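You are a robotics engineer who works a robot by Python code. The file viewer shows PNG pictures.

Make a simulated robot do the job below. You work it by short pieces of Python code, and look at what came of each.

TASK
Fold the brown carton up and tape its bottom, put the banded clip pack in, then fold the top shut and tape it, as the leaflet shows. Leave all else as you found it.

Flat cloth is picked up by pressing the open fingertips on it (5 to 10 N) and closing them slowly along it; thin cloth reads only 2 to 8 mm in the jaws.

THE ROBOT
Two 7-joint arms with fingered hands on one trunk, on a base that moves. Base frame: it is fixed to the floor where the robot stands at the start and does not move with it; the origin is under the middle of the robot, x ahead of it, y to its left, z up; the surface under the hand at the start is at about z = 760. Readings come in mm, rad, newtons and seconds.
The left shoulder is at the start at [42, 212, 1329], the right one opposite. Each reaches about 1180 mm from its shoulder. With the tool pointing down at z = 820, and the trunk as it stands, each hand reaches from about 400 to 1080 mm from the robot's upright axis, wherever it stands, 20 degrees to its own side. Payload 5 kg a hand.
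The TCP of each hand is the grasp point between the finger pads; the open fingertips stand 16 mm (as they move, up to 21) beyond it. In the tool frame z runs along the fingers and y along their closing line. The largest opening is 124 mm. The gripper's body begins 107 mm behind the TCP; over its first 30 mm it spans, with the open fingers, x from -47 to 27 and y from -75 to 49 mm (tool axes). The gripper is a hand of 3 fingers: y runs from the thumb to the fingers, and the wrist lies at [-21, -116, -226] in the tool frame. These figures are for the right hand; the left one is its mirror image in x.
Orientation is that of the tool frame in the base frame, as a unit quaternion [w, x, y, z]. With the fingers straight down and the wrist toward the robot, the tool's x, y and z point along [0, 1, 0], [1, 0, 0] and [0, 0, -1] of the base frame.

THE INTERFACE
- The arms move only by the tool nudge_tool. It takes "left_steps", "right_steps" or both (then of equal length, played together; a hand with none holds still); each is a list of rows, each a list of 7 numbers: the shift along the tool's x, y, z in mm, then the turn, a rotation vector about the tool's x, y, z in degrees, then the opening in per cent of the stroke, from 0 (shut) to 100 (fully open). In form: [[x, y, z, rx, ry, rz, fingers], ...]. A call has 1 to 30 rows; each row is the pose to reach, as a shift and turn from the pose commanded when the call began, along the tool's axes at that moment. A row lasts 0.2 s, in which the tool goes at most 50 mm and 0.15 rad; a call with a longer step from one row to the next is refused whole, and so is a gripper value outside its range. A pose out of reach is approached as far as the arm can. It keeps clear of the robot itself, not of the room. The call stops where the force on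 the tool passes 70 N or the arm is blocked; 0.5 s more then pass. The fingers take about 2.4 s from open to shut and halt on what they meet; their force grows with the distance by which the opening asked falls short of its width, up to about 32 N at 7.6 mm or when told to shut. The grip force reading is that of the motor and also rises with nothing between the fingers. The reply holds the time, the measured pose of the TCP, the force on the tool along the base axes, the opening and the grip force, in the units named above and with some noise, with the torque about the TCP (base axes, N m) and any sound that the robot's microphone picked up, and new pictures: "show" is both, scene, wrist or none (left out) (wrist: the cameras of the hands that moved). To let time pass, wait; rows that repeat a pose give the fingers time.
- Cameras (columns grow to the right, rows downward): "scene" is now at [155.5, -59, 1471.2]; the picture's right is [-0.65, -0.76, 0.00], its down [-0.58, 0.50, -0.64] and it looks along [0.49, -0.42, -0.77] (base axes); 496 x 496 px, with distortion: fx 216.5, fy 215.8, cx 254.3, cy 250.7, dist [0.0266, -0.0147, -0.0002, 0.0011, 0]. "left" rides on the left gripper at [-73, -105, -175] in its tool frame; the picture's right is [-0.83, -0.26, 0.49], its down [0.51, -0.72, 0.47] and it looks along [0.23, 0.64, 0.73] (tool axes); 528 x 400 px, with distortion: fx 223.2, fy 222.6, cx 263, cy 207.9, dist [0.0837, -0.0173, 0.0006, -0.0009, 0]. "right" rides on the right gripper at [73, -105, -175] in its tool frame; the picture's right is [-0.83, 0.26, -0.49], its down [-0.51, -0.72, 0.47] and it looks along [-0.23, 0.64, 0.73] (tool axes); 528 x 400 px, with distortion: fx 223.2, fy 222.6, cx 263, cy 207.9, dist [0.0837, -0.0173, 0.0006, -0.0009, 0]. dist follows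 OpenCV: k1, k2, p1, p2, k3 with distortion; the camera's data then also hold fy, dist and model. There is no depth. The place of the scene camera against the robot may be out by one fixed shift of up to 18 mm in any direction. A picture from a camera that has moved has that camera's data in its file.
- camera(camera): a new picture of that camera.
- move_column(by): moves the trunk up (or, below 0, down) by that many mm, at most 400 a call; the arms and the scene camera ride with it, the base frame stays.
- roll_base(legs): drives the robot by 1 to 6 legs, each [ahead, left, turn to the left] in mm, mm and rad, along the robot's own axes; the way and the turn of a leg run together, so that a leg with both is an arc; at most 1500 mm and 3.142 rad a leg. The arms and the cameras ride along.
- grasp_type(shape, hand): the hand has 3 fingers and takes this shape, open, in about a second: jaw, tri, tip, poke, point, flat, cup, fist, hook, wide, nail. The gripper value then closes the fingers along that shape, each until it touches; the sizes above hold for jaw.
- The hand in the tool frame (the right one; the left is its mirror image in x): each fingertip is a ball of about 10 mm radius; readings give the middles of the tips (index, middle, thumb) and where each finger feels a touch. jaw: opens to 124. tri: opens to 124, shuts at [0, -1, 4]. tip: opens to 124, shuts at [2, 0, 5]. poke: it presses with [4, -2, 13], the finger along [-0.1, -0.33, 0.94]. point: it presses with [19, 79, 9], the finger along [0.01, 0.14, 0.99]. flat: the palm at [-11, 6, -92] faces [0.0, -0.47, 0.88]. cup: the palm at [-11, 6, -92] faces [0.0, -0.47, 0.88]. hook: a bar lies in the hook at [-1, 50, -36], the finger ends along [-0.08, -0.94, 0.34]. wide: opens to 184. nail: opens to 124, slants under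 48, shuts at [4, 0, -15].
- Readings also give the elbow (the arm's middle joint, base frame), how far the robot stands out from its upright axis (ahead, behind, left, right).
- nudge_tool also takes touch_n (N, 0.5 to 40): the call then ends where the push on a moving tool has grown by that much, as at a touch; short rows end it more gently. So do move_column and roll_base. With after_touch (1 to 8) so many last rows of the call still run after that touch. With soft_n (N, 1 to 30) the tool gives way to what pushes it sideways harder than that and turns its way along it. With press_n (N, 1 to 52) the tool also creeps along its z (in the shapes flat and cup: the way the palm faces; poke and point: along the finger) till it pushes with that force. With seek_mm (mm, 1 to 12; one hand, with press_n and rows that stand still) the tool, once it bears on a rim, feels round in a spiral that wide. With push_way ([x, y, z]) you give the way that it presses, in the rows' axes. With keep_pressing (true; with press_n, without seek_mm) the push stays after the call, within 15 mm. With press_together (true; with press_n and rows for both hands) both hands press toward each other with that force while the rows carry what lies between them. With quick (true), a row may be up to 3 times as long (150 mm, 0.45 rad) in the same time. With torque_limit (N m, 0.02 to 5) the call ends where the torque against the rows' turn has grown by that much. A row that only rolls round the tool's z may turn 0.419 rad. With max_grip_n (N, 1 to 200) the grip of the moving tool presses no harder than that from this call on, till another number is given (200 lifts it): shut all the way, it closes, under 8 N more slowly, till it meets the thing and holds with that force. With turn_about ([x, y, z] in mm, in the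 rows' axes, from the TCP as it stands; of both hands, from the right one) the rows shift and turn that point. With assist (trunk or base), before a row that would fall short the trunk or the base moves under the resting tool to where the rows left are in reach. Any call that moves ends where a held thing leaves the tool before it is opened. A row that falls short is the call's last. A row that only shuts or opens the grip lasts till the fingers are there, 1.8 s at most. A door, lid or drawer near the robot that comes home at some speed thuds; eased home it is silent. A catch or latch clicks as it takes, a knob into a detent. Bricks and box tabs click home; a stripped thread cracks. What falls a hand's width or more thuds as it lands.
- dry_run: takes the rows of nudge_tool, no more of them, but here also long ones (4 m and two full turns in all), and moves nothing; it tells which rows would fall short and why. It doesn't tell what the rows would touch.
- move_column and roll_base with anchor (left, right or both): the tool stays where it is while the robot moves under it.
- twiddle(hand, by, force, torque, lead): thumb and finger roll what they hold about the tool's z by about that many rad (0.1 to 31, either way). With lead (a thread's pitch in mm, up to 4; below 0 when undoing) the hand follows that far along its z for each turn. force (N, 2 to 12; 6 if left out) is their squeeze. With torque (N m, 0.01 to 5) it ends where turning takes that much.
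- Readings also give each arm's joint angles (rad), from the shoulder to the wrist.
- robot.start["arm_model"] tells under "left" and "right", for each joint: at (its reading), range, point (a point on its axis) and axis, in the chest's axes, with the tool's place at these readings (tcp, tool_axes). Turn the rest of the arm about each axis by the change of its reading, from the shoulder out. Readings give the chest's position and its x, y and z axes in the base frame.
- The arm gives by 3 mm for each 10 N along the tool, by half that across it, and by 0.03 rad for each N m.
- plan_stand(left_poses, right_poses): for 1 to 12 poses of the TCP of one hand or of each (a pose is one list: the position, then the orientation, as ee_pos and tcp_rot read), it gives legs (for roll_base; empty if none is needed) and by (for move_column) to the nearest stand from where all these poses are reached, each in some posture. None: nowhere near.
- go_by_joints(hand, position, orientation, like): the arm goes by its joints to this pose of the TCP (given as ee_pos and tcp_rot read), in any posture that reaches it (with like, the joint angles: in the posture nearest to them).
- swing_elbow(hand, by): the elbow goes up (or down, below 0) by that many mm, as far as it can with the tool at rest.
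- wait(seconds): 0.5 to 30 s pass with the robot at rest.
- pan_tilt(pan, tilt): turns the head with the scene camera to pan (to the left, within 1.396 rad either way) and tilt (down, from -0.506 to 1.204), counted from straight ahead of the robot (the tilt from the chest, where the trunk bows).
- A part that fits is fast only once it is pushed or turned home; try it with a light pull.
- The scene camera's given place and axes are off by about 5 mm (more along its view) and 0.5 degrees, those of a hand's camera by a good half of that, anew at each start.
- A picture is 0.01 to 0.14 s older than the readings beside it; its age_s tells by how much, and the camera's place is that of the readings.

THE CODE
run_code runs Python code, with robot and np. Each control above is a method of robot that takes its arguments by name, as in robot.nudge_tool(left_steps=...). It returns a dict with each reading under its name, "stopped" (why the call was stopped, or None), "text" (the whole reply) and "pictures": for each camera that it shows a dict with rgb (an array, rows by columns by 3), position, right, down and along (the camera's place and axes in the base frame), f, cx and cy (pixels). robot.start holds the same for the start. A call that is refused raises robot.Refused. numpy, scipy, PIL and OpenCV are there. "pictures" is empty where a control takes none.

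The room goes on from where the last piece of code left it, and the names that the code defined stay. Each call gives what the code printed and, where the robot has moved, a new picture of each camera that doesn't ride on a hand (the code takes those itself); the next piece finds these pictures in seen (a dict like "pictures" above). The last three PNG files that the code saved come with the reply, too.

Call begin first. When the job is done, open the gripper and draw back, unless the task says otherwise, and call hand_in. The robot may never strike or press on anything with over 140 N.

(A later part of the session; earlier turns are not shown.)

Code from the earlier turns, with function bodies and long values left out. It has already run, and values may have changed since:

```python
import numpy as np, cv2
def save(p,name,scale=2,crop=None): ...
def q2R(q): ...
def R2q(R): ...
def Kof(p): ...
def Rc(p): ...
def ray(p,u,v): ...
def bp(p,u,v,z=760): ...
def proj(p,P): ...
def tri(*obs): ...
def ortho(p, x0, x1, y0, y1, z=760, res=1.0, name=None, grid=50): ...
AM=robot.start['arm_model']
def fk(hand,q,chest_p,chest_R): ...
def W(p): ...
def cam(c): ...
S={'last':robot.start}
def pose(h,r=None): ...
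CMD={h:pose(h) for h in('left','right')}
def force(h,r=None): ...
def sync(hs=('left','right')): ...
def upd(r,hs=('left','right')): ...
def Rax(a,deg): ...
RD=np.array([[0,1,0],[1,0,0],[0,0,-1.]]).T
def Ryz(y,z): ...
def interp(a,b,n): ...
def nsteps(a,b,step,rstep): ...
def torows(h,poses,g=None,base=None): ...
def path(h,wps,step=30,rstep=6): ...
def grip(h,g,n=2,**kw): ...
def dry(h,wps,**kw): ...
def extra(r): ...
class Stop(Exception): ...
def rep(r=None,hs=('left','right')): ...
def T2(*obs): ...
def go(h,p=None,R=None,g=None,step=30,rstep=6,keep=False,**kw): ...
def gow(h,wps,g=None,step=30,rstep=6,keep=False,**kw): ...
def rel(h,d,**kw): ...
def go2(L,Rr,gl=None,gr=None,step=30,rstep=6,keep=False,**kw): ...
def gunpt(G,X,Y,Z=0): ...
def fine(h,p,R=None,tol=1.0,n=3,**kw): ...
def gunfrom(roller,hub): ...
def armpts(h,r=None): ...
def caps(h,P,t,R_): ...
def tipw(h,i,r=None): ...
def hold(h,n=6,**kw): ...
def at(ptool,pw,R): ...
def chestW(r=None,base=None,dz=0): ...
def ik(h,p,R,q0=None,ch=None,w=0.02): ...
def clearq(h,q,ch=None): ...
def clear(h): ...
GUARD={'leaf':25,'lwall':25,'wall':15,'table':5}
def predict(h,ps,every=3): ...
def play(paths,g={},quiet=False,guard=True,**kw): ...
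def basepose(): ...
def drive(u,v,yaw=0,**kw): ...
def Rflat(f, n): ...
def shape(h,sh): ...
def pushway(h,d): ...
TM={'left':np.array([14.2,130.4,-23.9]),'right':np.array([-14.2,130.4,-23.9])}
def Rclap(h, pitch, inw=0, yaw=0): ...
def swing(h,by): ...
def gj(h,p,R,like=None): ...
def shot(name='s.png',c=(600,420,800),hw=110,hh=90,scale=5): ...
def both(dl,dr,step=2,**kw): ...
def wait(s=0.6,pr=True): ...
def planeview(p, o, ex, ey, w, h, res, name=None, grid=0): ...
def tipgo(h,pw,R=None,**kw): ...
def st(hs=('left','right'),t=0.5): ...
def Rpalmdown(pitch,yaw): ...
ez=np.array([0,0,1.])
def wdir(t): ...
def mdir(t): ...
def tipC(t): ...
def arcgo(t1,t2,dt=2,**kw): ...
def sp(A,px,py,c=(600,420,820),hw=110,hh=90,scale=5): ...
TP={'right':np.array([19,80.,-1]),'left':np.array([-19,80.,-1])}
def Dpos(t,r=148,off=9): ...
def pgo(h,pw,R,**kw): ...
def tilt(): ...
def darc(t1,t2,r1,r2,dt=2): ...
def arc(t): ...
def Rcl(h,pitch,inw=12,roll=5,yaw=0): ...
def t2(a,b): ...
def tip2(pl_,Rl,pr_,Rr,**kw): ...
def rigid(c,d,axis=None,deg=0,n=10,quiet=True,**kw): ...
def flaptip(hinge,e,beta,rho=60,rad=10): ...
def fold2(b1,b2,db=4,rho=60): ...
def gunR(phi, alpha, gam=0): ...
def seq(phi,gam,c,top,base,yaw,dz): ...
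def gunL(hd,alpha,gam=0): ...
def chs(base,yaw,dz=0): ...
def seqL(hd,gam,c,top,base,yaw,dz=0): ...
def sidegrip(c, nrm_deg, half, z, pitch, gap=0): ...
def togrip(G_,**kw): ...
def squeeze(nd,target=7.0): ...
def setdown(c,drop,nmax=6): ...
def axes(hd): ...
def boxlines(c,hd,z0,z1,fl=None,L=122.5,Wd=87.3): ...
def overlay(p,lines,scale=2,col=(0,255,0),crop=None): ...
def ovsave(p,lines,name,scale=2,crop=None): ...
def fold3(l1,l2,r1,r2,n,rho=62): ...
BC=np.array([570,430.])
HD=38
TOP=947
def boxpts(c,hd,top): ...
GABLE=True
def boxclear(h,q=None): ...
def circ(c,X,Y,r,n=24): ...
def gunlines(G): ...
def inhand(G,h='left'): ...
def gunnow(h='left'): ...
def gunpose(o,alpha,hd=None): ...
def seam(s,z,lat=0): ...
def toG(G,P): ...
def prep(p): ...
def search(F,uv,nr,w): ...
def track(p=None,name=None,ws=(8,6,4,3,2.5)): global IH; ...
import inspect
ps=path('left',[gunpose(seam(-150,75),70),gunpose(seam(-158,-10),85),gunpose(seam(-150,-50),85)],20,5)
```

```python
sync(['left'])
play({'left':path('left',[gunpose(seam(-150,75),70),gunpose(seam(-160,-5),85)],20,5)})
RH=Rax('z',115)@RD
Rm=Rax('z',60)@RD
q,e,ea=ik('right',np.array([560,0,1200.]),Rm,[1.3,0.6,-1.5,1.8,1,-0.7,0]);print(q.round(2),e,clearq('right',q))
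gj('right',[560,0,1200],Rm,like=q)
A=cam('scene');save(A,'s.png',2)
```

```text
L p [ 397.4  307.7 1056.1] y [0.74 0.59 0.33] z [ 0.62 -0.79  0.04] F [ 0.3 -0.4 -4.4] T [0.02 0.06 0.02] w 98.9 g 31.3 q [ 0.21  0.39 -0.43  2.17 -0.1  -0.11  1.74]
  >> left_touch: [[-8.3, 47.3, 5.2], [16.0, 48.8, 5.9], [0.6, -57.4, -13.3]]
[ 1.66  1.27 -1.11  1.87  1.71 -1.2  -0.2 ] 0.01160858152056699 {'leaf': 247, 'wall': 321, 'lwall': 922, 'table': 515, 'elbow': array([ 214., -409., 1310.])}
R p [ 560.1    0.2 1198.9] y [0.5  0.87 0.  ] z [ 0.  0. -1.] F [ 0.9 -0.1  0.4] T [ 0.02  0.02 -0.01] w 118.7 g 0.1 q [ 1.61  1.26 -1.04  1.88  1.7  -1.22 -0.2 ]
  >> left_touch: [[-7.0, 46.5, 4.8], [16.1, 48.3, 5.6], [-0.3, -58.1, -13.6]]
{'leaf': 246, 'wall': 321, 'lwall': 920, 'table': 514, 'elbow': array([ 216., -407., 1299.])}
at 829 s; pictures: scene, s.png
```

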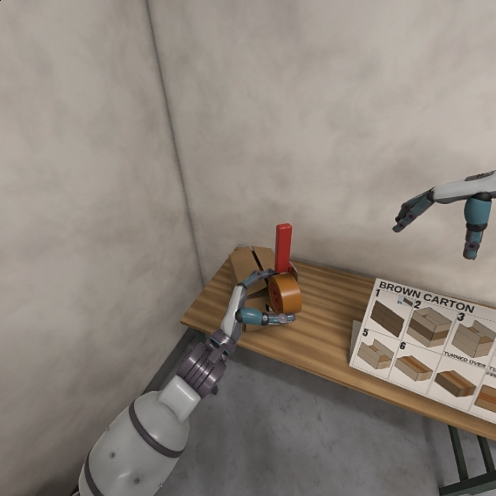

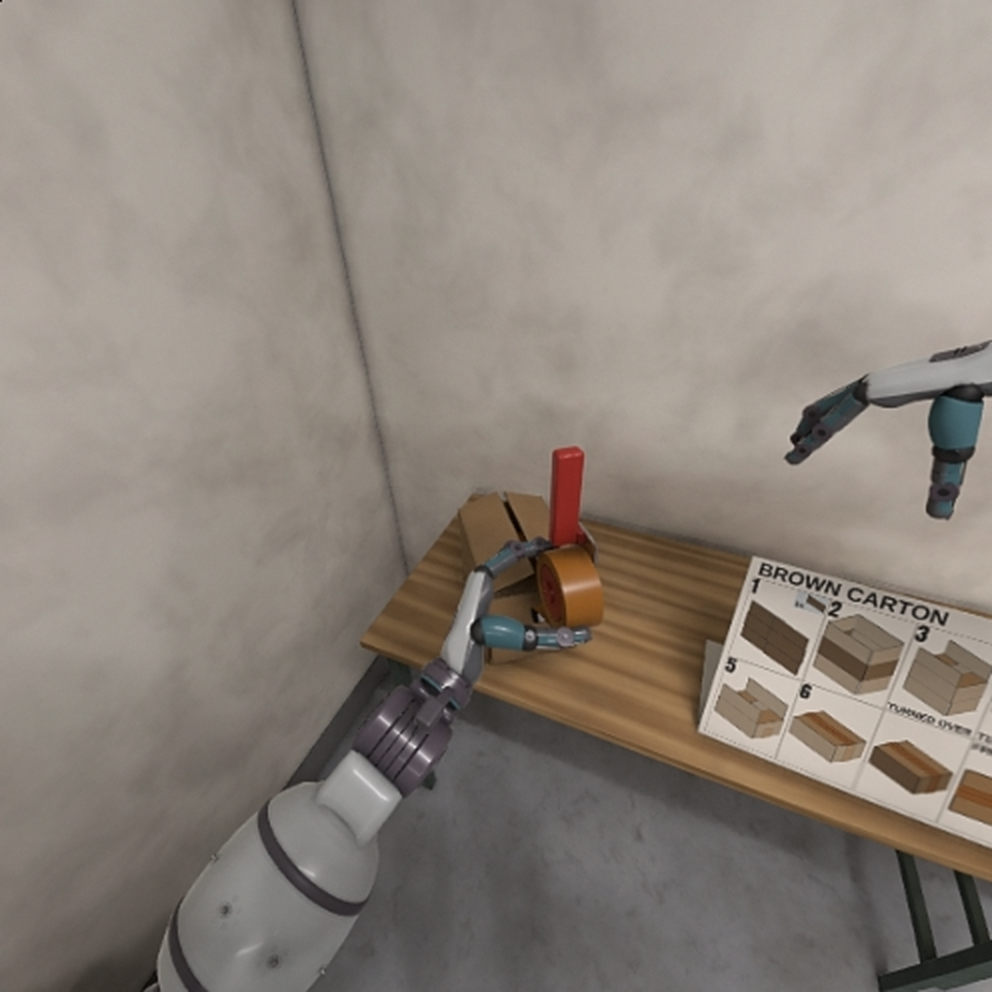

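```python
sync(['right'])
play({'right':path('right',[([650,250,1130],Rax('z',95)@RD),(seam(25,110),RH)],30,6)},{'right':55})
A=cam('scene');B=cam('right')
ovsave(B,boxlines(BC,HD,843,TOP,(68,68))+gunlines(gunnow()),'r.png',2)
ovsave(A,boxlines(BC,HD,843,TOP,(68,68))+gunlines(gunnow()),'s.png',4,crop=(160,160,400,380))
```

```text
R p [ 591.3  444.4 1057.5] y [-0.42  0.91 -0.  ] z [-0.01 -0.   -1.  ] F [-0.7 -1.1 -0.5] T [ 0.02 -0.02  0.  ] w 67.3 g 0.0 q [ 1.62  0.29 -1.19  1.11  1.76 -1.38 -1.  ]
  >> left_touch: [[-8.2, 48.0, 5.2], [15.3, 47.6, 6.7], [-0.3, -58.5, -14.5]]
at 833 s; pictures: scene, r.png, s.png
```

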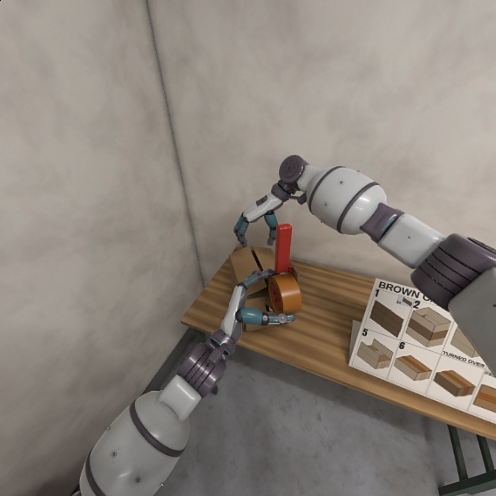

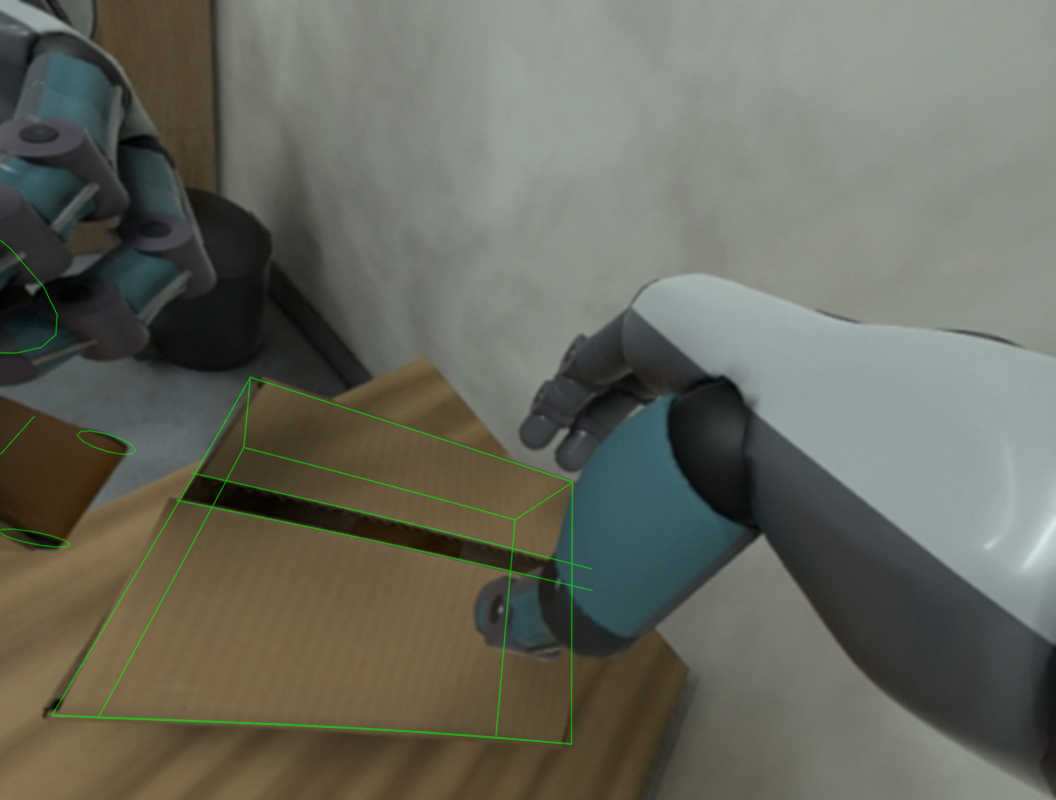

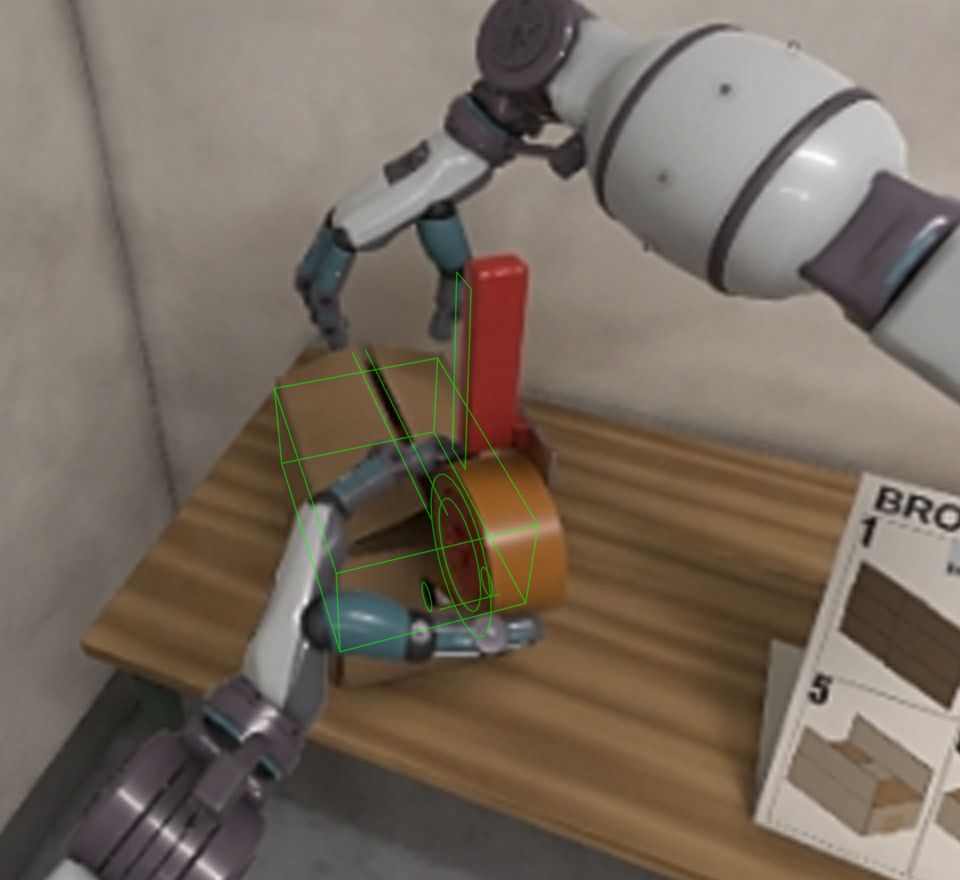

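```python
p=track()
print(S['last']['right_fingertips'])
go('right',seam(28,45),RH,g=50)
r=hold('right',12,press_n=18,keep_pressing=True)
st(['right'])
print([tipw('right',i).round(1) for i in range(3)],S['last']['right_fingertips'])
A=cam('scene');B=cam('right')
ovsave(B,boxlines(BC,HD,843,TOP,(90,90))+gunlines(gunnow()),'r.png',2)
save(A,'s.png',5,crop=(190,190,360,350))
```

```text
in hand: roller shift [-2.   2.  -3.1] hub shift [-2.1  2.   0.9] turn deg [-0.1 -2.3  0. ] med res 0.24
[[10.0, 44.2, 5.8], [-15.9, 44.4, 5.0], [0.2, -44.4, 3.4]]
R p [591.2 447.6 992.7] y [-0.42  0.91 -0.  ] z [ 0.  0. -1.] F [-0.2 -0.4 -0.5] T [ 0.01  0.01 -0.01] w 62.2 g 0.1 q [ 1.56  0.28 -1.21  1.09  1.73 -1.31 -1.06]
  >> left_touch: [[-7.6, 46.6, 5.0], [15.3, 47.4, 5.6], [-0.2, -58.1, -13.6]]
R p [589.  450.3 964.6] y [-0.42  0.91  0.01] z [-0.    0.01 -1.  ] F [-0.1 -1.3 18.3] T [-0.    0.13 -0.03] w 61.5 g 0.1 q [ 1.52  0.27 -1.21  1.06  1.72 -1.29 -1.09]
  >> left_touch: [[-7.9, 47.7, 4.4], [14.6, 48.7, 6.0], [-0.1, -58.1, -13.9]] | right_touch: [[12.9, 42.0, 15.7], [-10.1, 38.7, 16.3], [5.1, -46.9, 15.8]]
  right tip [584.8 494.3 960. ] F [-1.1 -0.6 19. ] [[12.8, 41.8, 16.4], [-9.9, 39.2, 16.3], [4.8, -47.0, 15.6]]
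[array([564.2, 483.3, 960.9]), array([584.8, 494.3, 960. ]), array([606.9, 412.4, 961.4])] [[8.5, 40.3, 3.8], [-14.8, 41.6, 4.7], [-0.4, -42.0, 3.5]]
at 838 s; pictures: scene, r.png, s.png
```

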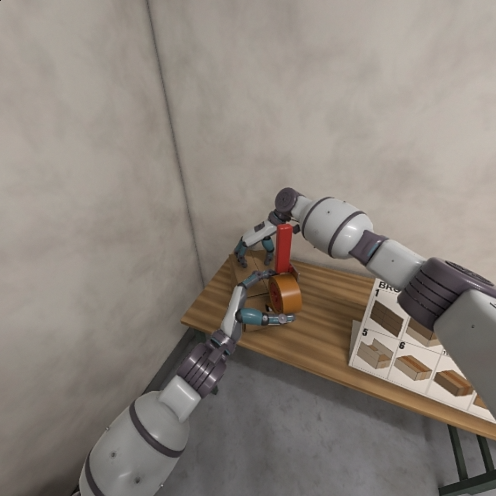

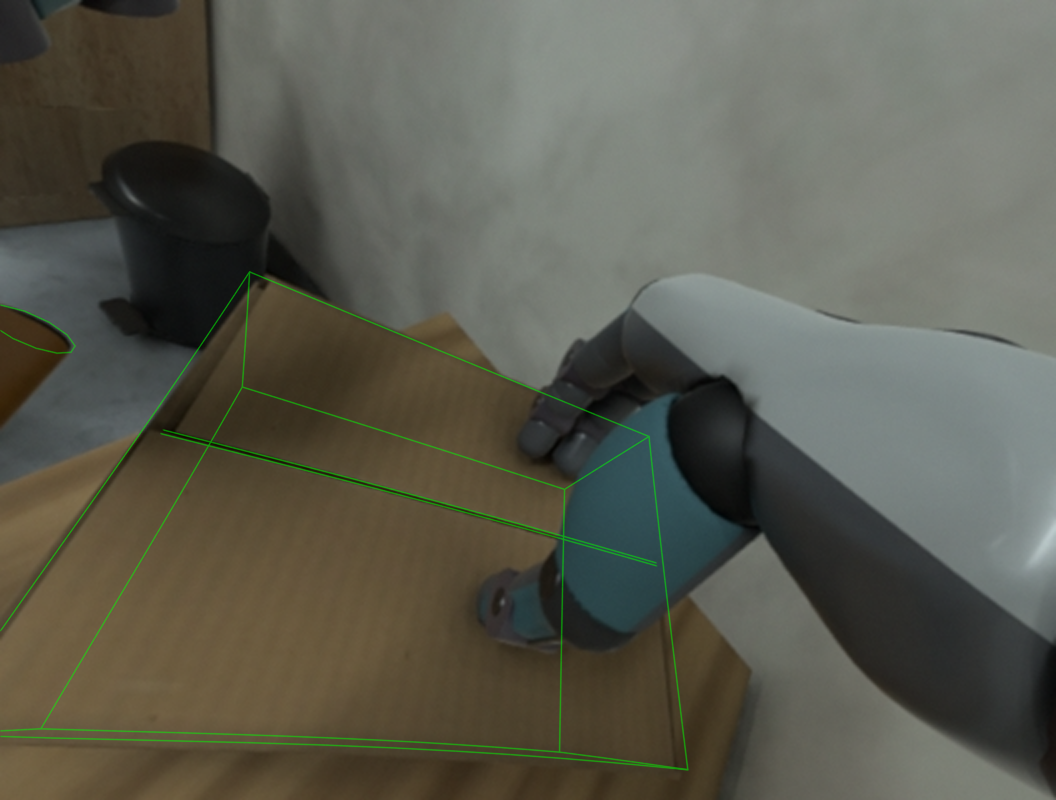

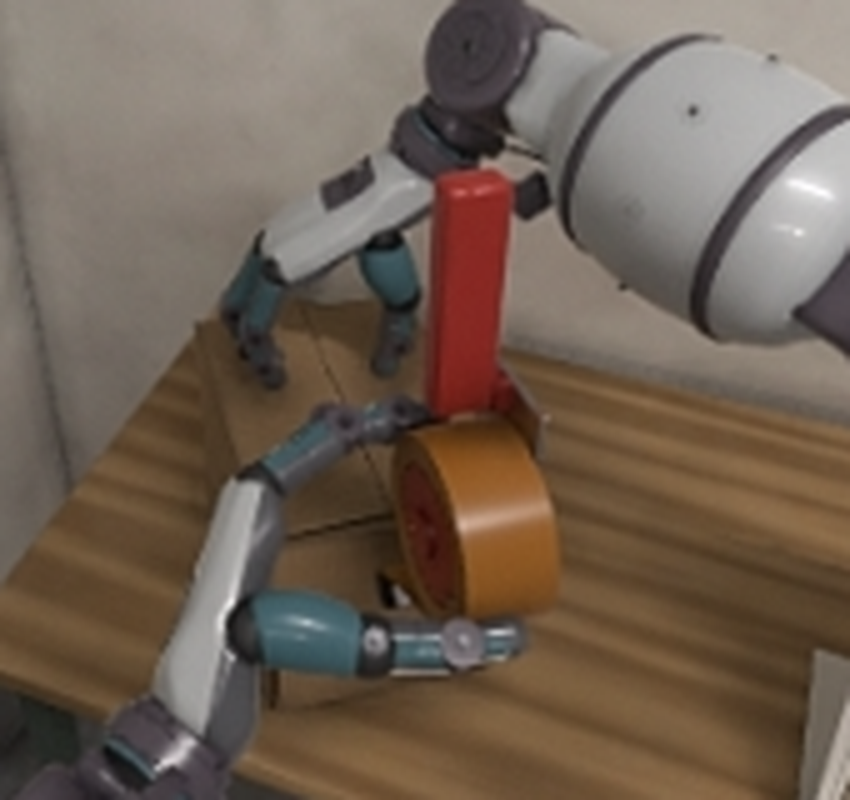

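```python
TOP=948
sync(['left'])
go('left',*gunpose(seam(-150,-52),85),step=15)
fine('left',*gunpose(seam(-146,-52),85))
st()
p=track(name='l.png')
A=cam('scene');B=cam('right')
ovsave(p,boxlines(BC,HD,843,TOP,(90,90))+gunlines(gunnow()),'l.png',2)
save(B,'r.png',2)
save(A,'s.png',5,crop=(190,190,360,350))
```

```text
L p [ 410.7  318.  1009.2] y [0.73 0.59 0.34] z [ 0.62 -0.78  0.04] F [-0.5 -0.1 -3.6] T [0.01 0.03 0.  ] w 99.1 g 31.6 q [ 0.21  0.37 -0.42  2.05 -0.1   0.01  1.72]
  >> left_touch: [[-7.3, 47.3, 5.2], [14.7, 48.0, 5.8], [-0.6, -58.2, -14.2]] | right_touch: [[14.4, 43.6, 15.8], [-10.1, 39.3, 16.2], [4.6, -48.4, 15.8]]
L p [ 411.8  316.7 1010. ] y [0.73 0.6  0.33] z [ 0.62 -0.78  0.04] F [ 0.1 -0.5 -4.5] T [0.03 0.01 0.01] w 99.1 g 31.8 q [ 0.21  0.37 -0.42  2.05 -0.1   0.01  1.72]
  >> left_touch: [[-7.3, 47.3, 5.3], [14.9, 47.8, 6.7], [0.4, -58.3, -13.2]] | right_touch: [[13.3, 44.1, 16.1], -, [5.5, -47.6, 15.7]]
  left tip [ 460.3  347.7 1013.3] F [-0.2  0.3 -4.4] [[-6.5, 46.6, 4.6], [15.1, 48.0, 5.8], [0.4, -57.6, -14.5]]
  right tip [585.4 492.8 960. ] F [-1.  -0.4 17.3] [[13.3, 43.3, 16.5], [-10.1, 38.5, 16.1], [5.5, -49.3, 16.3]]
in hand: roller shift [-1.7  1.6 -3.7] hub shift [-2.2  2.3  0.6] turn deg [-0.1 -2.4  0.4] med res 0.23
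at 843 s; pictures: scene, l.png, r.png, s.png
```

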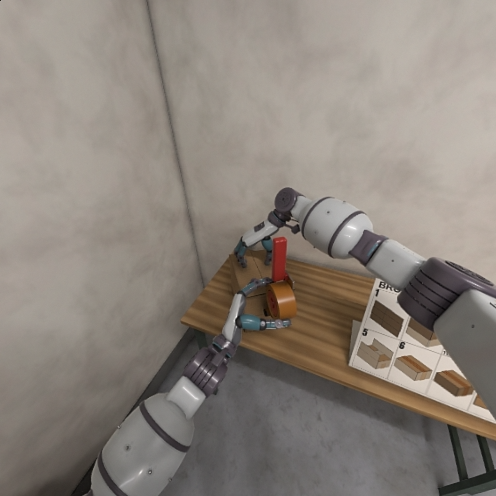

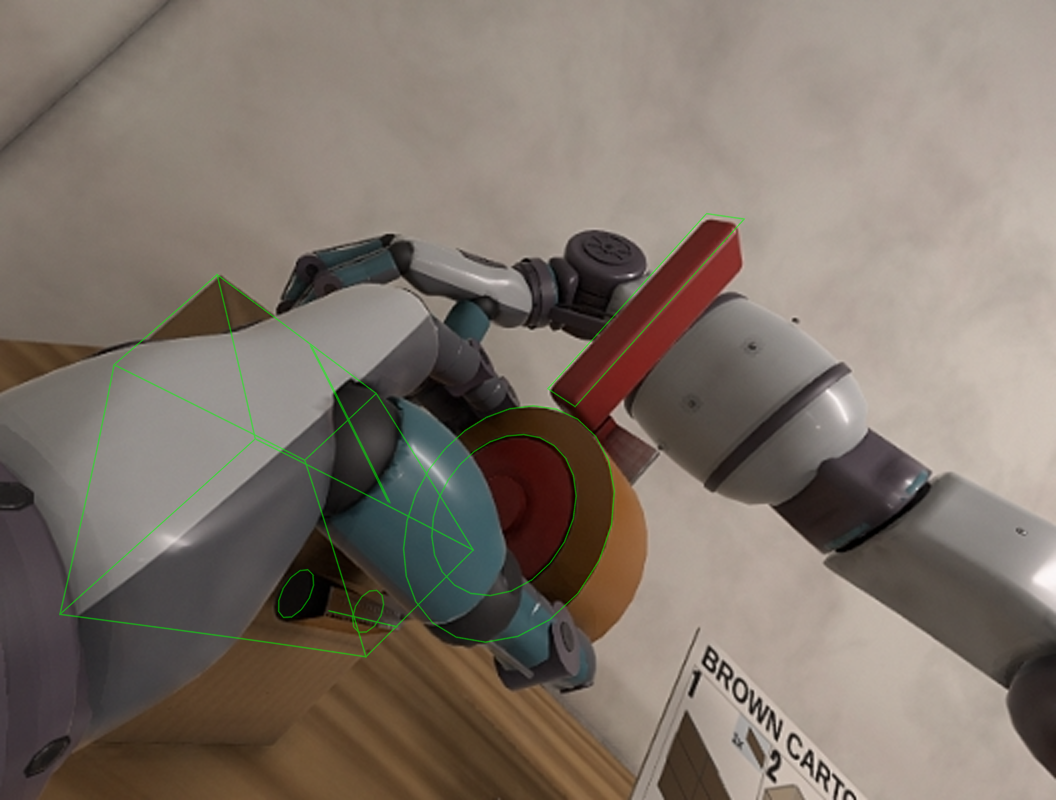

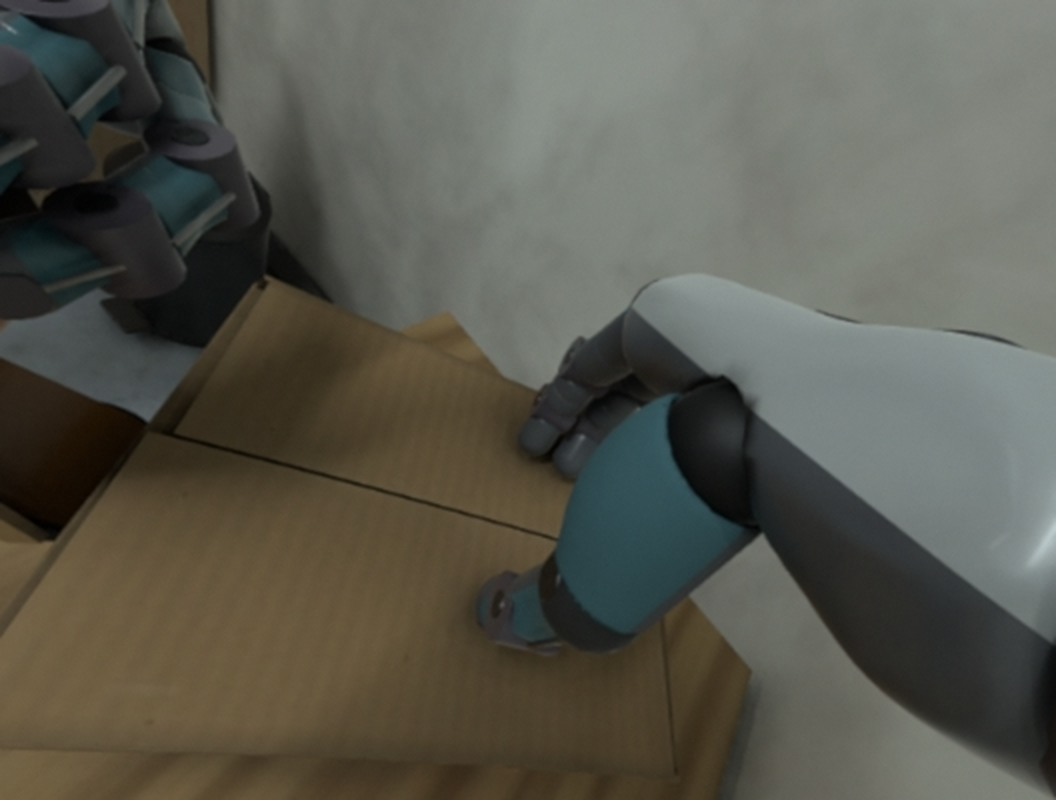

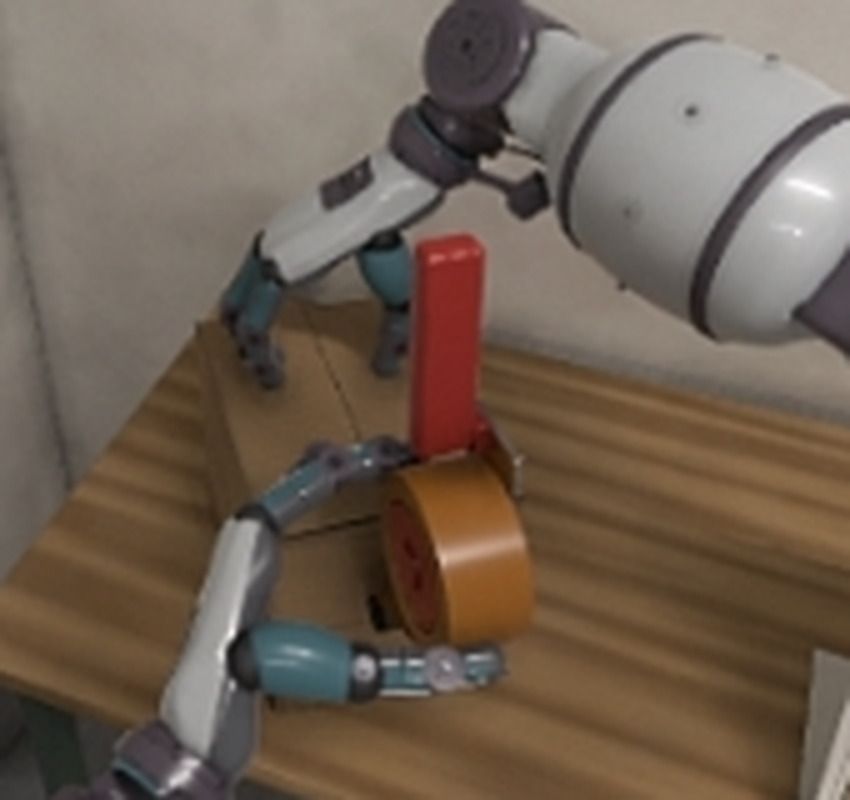

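```python
def rol():
    G=gunnow();d,l=axes(HD);o=G['o']-np.r_[BC,TOP];f=force('left')
    al=np.degrees(np.arctan2(G['X'][2],G['X']@d))
    fr=force('right')
    print(f"roller s {o@d:.1f} z {o[2]:.1f} lat {o@l:.1f} alpha {al:.1f} | FL d {f@d:.1f} l {f@l:.1f} z {f[2]+4.2:.1f} | FR d {fr@d:.1f} l {fr@l:.1f} z {fr[2]:.1f}",[e for e in extra(S['last']) if 'touch:' not in e and not e.startswith('stops so')])
def tapelines(G):
    o,X,Y=G['o'],G['X'],G['Y'];Z=np.cross(X,Y);P=lambda x,y,z:o+x*X+y*Y+z*Z
    a=np.radians(10.5);n=np.array([np.sin(a),-np.cos(a)])
    p0=11.5*n;p1=np.array([103.6,61.7])+53.3*n
    return [(P(*p0,z),P(*p1,z)) for z in(-24,24)]
rol()
ovsave(B,boxlines(BC,HD,843,TOP,(90,90))+tapelines(gunnow()),'r0.png',4,crop=(0,120,200,330))
go('left',*gunpose(seam(-128,-52),85),step=2,touch_n=2.5,quiet=True)
wait(0.5,False);rol()
B=cam('right');ovsave(B,tapelines(gunnow()),'r.png',4,crop=(0,120,200,330))
p=track();save(p,'l.png',5,crop=(100,240,260,360))
```

```text
roller s -144.5 z -52.3 lat -1.3 alpha 85.1 | FL d -0.0 l 0.4 z -0.2 | FR d -1.1 l 0.3 z 17.3 []
roller s -130.4 z -52.1 lat 0.7 alpha 84.9 | FL d -3.1 l 1.2 z 0.6 | FR d 1.0 l 0.6 z 17.6 []
in hand: roller shift [-2.8  5.4 -1.3] hub shift [-1.4  2.9  1. ] turn deg [-0.4 -1.5 -1.4] med res 0.22
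at 845 s; pictures: scene, r0.png, r.png, l.png
```

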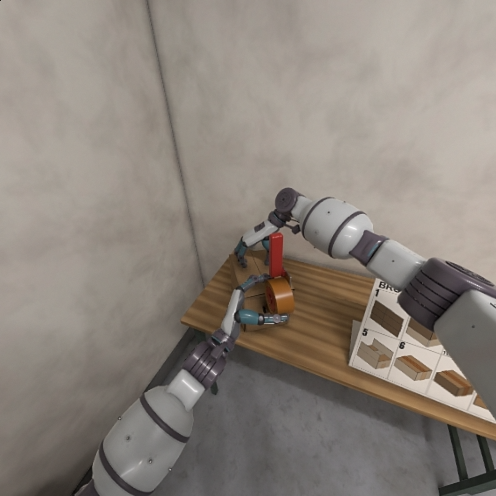

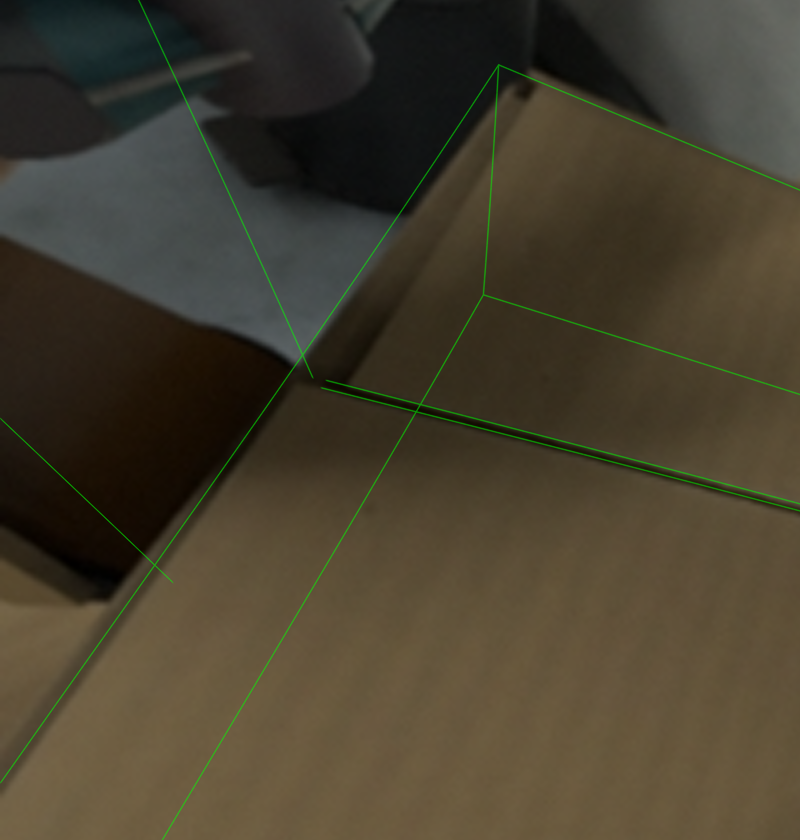

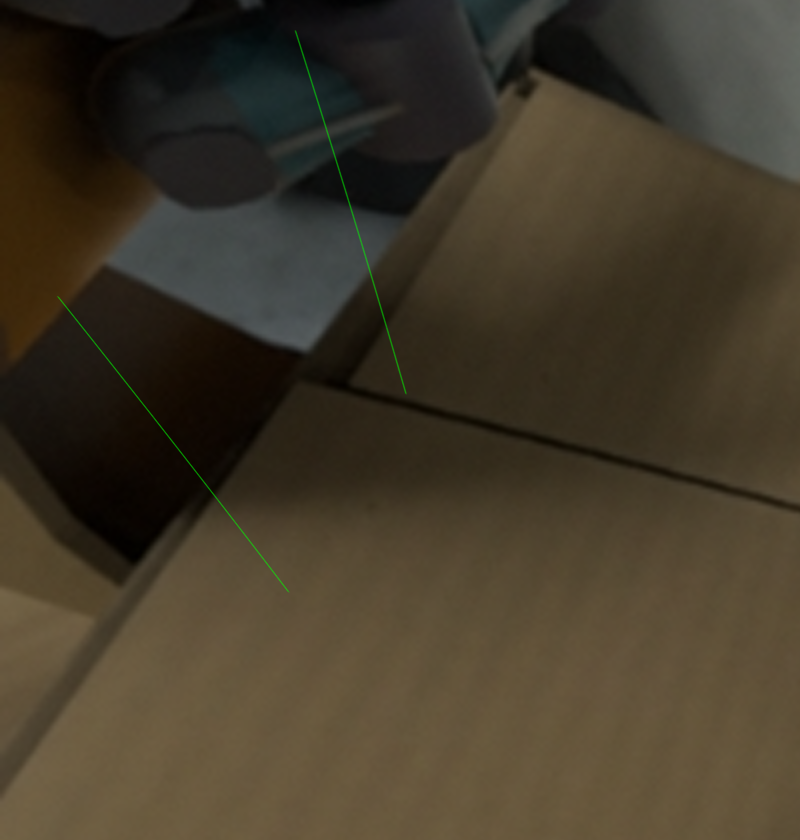

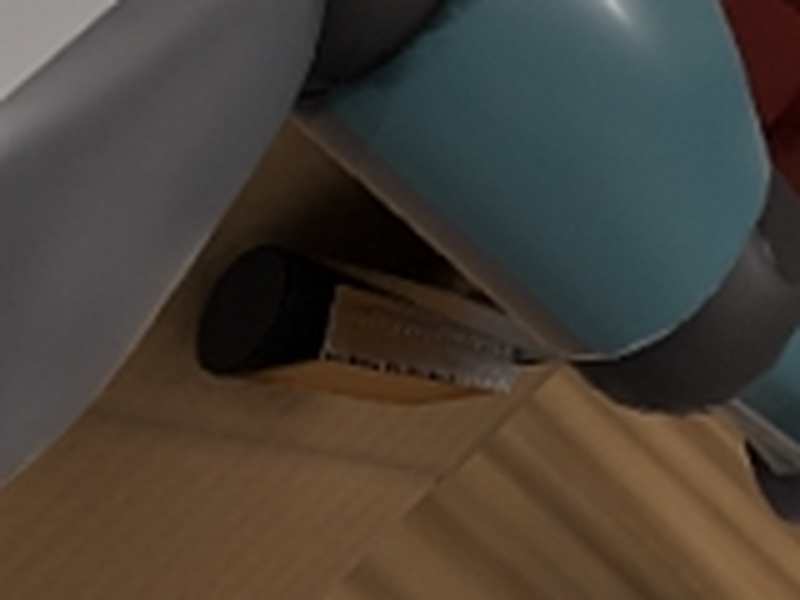

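```python
d,l=axes(HD);sync(['left'])
p0,R0=CMD['left']
ps=[(p0,R0)]*4+[(p0+ez*z,R0) for z in np.arange(2.5,20.1,2.5)]
play({'left':ps},quiet=True,press_n=5,push_way=pushway('left',d));rol()
wait(0.5,False);rol()
p=track();save(p,'l.png',5,crop=(100,240,260,360));rol()
A=cam('scene');save(A,'s.png',8,crop=(230,260,320,350))
```

```text
roller s -133.4 z -32.5 lat -0.9 alpha 83.0 | FL d -5.5 l 1.2 z 0.1 | FR d 2.6 l -1.3 z 18.2 ['heard: rip']
roller s -133.5 z -32.6 lat -0.8 alpha 83.0 | FL d -5.6 l 0.4 z 2.0 | FR d -0.0 l -1.1 z 18.1 []
in hand: roller shift [-2.3  4.1 -0.9] hub shift [-2.   3.4  0.9] turn deg [-1.  -1.5 -0.4] med res 0.21
roller s -132.2 z -32.2 lat -1.2 alpha 84.0 | FL d -5.6 l 0.4 z 2.0 | FR d -0.0 l -1.1 z 18.1 []
at 849 s; pictures: scene, l.png, s.png
```

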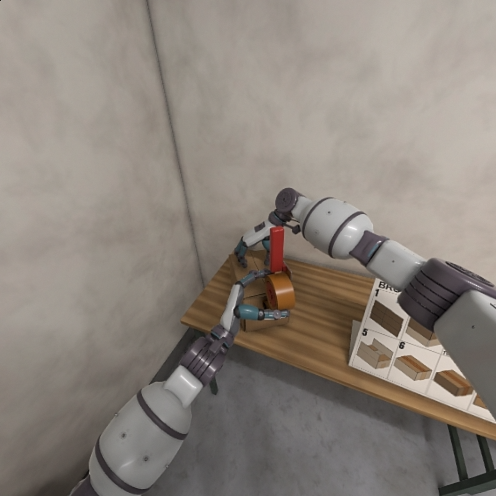

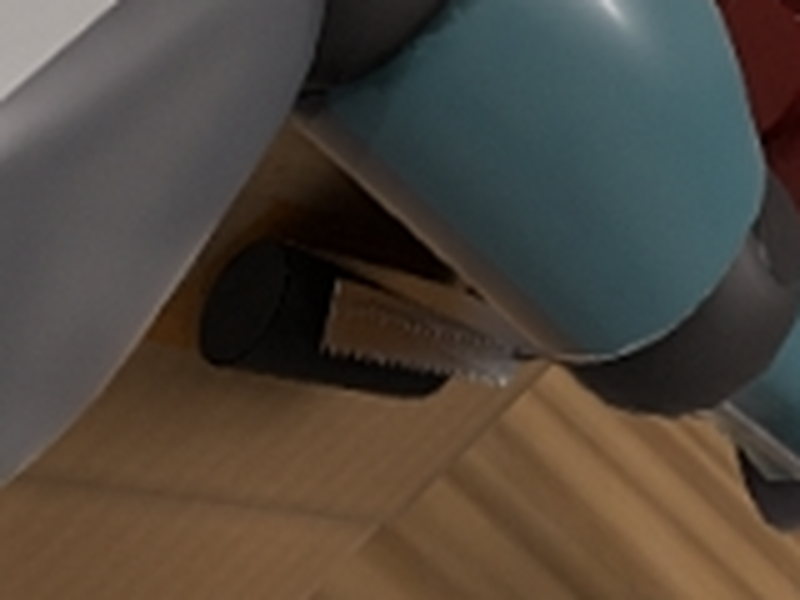

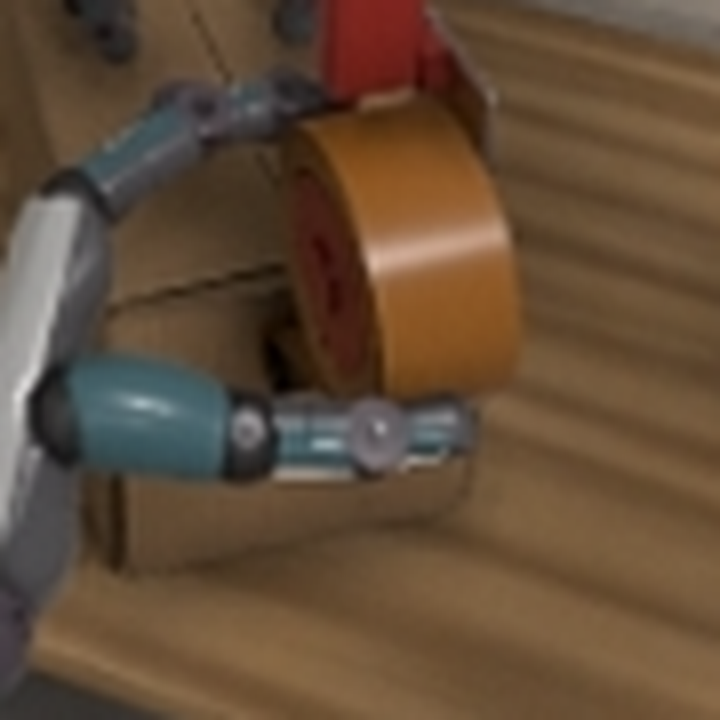

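```python
def roll_to(ds,dz,push,n_,press,lead=1,dal=0,dl=0):
    d,l=axes(HD);sync(['left']);G=gunnow();o=G['o'];p0,R0=CMD['left']
    ps=[(p0,R0)]*lead
    for t in np.linspace(0,1,n_+1)[1:]:
        Rr=Rax(-l,dal*t);ps.append((o+Rr@(p0-o)+(ds*d+dz*ez+dl*l)*t,Rr@R0))
    w=push[0]*d+push[1]*ez;w/=np.linalg.norm(w)
    play({'left':ps},quiet=True,press_n=press,push_way=pushway('left',w));rol()
print((Rax(-l,10)@d)[2])
roll_to(0,27,(1,0),9,5)
p=track();rol()
B=cam('right');save(B,'r.png',4,crop=(0,120,200,330))
```

```text
0.17364817766693036
roller s -134.3 z -4.7 lat -1.4 alpha 83.9 | FL d -3.9 l 0.3 z -1.1 | FR d 1.3 l 0.2 z 17.5 ['heard: rip']
in hand: roller shift [-2.5  4.3 -0. ] hub shift [-2.1  3.5  1. ] turn deg [-1.  -1.1 -0.4] med res 0.2
roller s -134.5 z -4.8 lat -2.2 alpha 83.8 | FL d -3.9 l 0.3 z -1.1 | FR d 1.3 l 0.2 z 17.5 ['heard: rip']
at 851 s; pictures: scene, r.png
```

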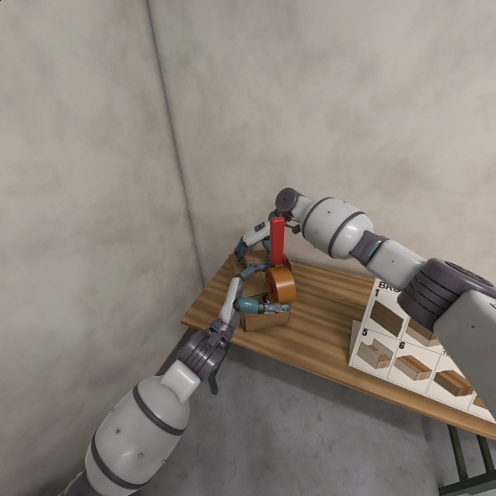

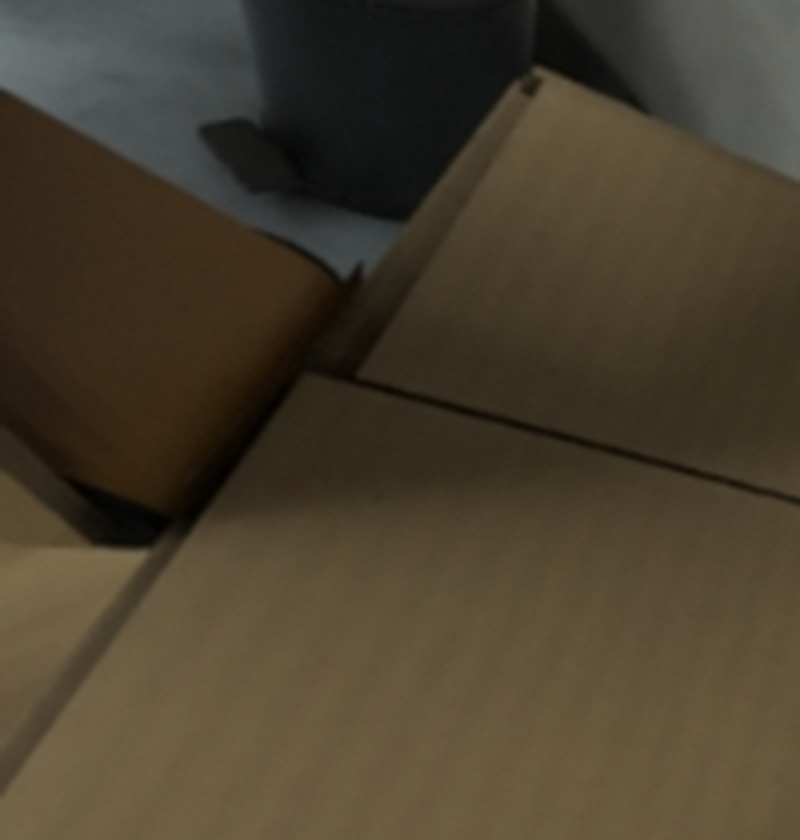

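```python
def sl(px,z,p=None):
    P=bp(p or B,px[0],px[1],TOP+z);d,l=axes(HD);o=np.ravel(P)-np.r_[BC,TOP];return round(o@d,1),round(o@l,1)
cv_=lambda x,y:((x+.5)/4-.5,(y+.5)/4-.5+120)
try:
  for nm,q_,z in(('tape left end',(358,265),-1),('roller L',(338,285),-3),('roller R',(168,520),-3),('seam end R flap',(308,372),0),('seam end L flap',(358,380),0),('seam',(790,500),0),('L corner',(535,70),0)):
    print(nm,sl(cv_(*q_),z))
except Exception as e: print(e)
d,l=axes(HD)
planeview(B,seam(-160,0,110),d,-l,300,220,0.3,'r.png',grid=10)
```

```text
tape left end (np.float64(-123.0), np.float64(25.0))
roller L (np.float64(-124.4), np.float64(20.7))
roller R (np.float64(-124.6), np.float64(-28.2))
seam end R flap (np.float64(-119.7), np.float64(0.6))
seam end L flap (np.float64(-112.8), np.float64(1.5))
seam (np.float64(-33.0), np.float64(0.4))
L corner (np.float64(-115.7), np.float64(89.6))
at 851 s; pictures: r.png
```

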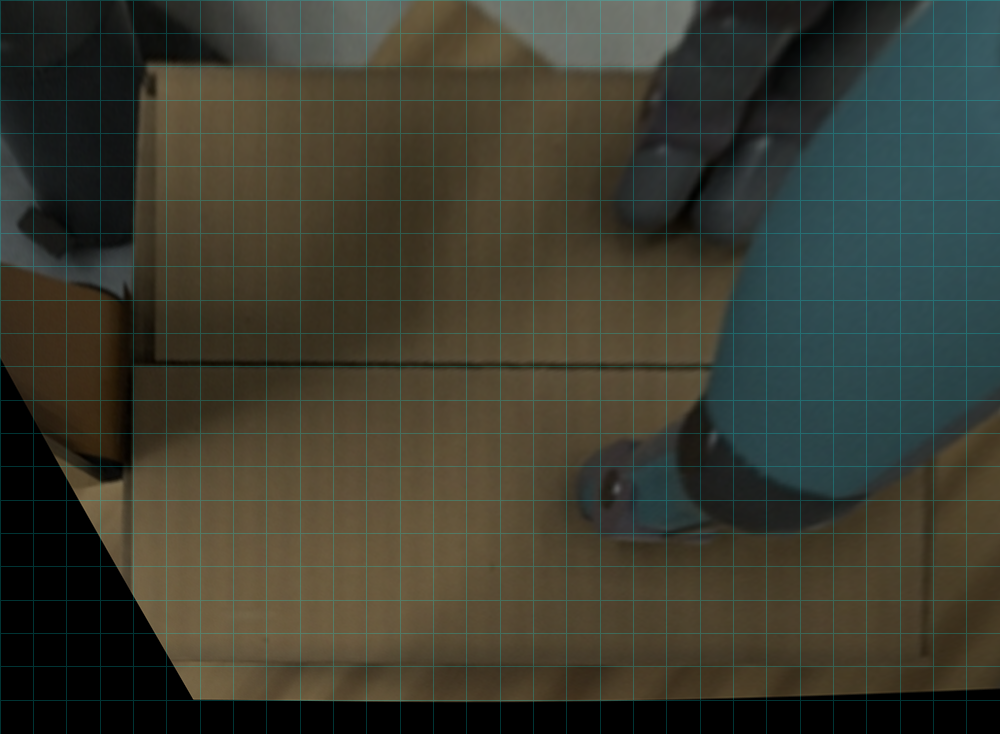

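```python
sync(['right']);p0,R0=CMD['right']
ps=[(p0,R0)]*2+[(p0,Rax('z',a)@R0) for a in np.linspace(0.75,6,8)]+[(p0,Rax('z',6)@R0)]*2
play({'right':ps},press_n=18,keep_pressing=True);rol()
B=cam('right');_=planeview(B,seam(-160,0,110),d,-l,300,220,0.3,'r.png',grid=10)
```

```text
R p [588.1 448.8 964.1] y [-0.52  0.86  0.  ] z [ 0.    0.01 -1.  ] F [-0.7  0.8 18.6] T [-0.1   0.11  0.03] w 59.7 g 3.5 q [ 1.53  0.24 -1.2   1.    1.74 -1.36 -1.21]
  >> left_touch: [[-7.6, 46.2, 6.2], [14.9, 46.9, 5.9], [0.1, -59.5, -14.9]] | right_touch: [[14.2, 43.5, 16.3], -, [3.6, -44.5, 16.0]]
roller s -132.3 z -6.1 lat -3.0 alpha 84.1 | FL d -3.3 l -0.1 z -0.3 | FR d -0.0 l 1.0 z 18.6 []
at 854 s; pictures: scene, r.png
```

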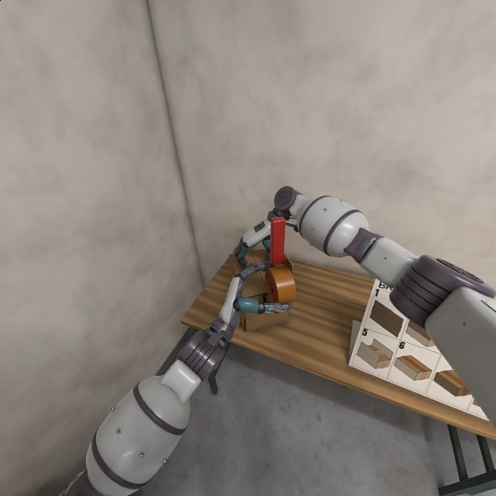

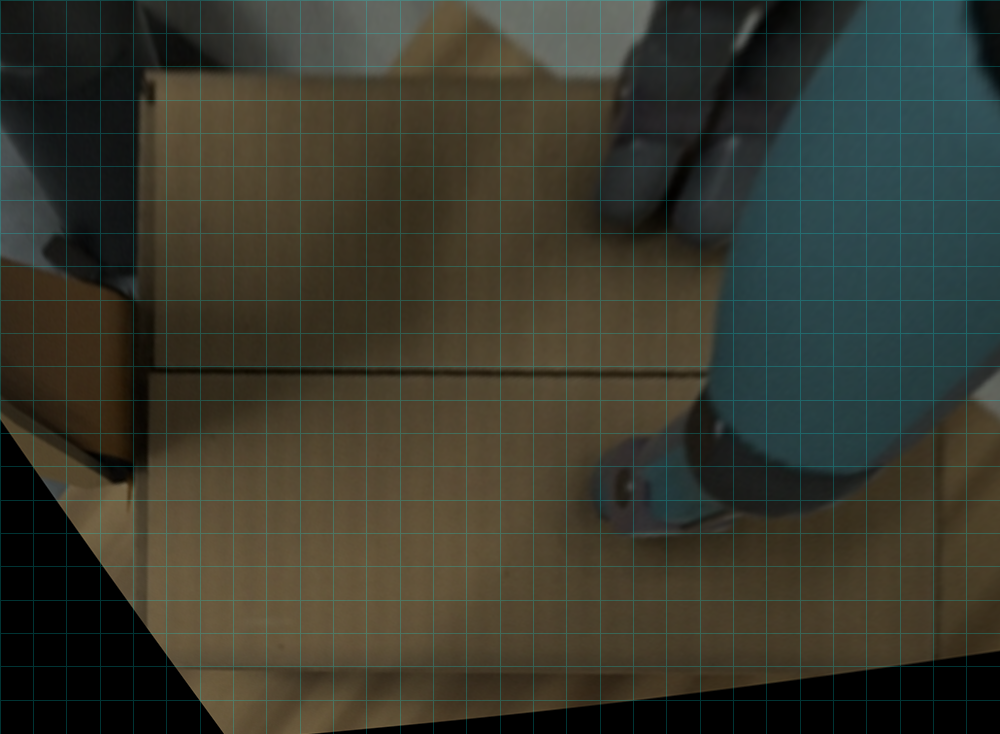

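```python
BC=seam(3,0,-2.3)[:2];HD=37.5;d,l=axes(HD);rol()
roll_to(2,8,(1,-0.3),3,4,lead=0)
roll_to(6,6,(1,-1),3,3,lead=0)
p=track();rol()
B=cam('right');save(B,'r.png',4,crop=(0,120,240,330))
```

```text
roller s -135.2 z -6.1 lat -1.9 alpha 84.1 | FL d -3.3 l -0.1 z -0.3 | FR d -0.0 l 1.0 z 18.6 []
roller s -133.0 z 3.9 lat -1.0 alpha 84.2 | FL d -2.5 l 0.3 z 2.1 | FR d 0.6 l 0.6 z 18.5 []
roller s -125.5 z 8.5 lat -1.3 alpha 84.6 | FL d -1.5 l 0.6 z 1.7 | FR d -0.3 l 1.3 z 19.0 ['heard: rip']
in hand: roller shift [-1.5  1.6 -1.7] hub shift [-2.3  2.9  1. ] turn deg [-0.6 -1.9  0.7] med res 0.11
roller s -122.9 z 9.3 lat 0.4 alpha 85.7 | FL d -1.5 l 0.6 z 1.7 | FR d -0.3 l 1.3 z 19.0 ['heard: rip']
at 856 s; pictures: scene, r.png
```

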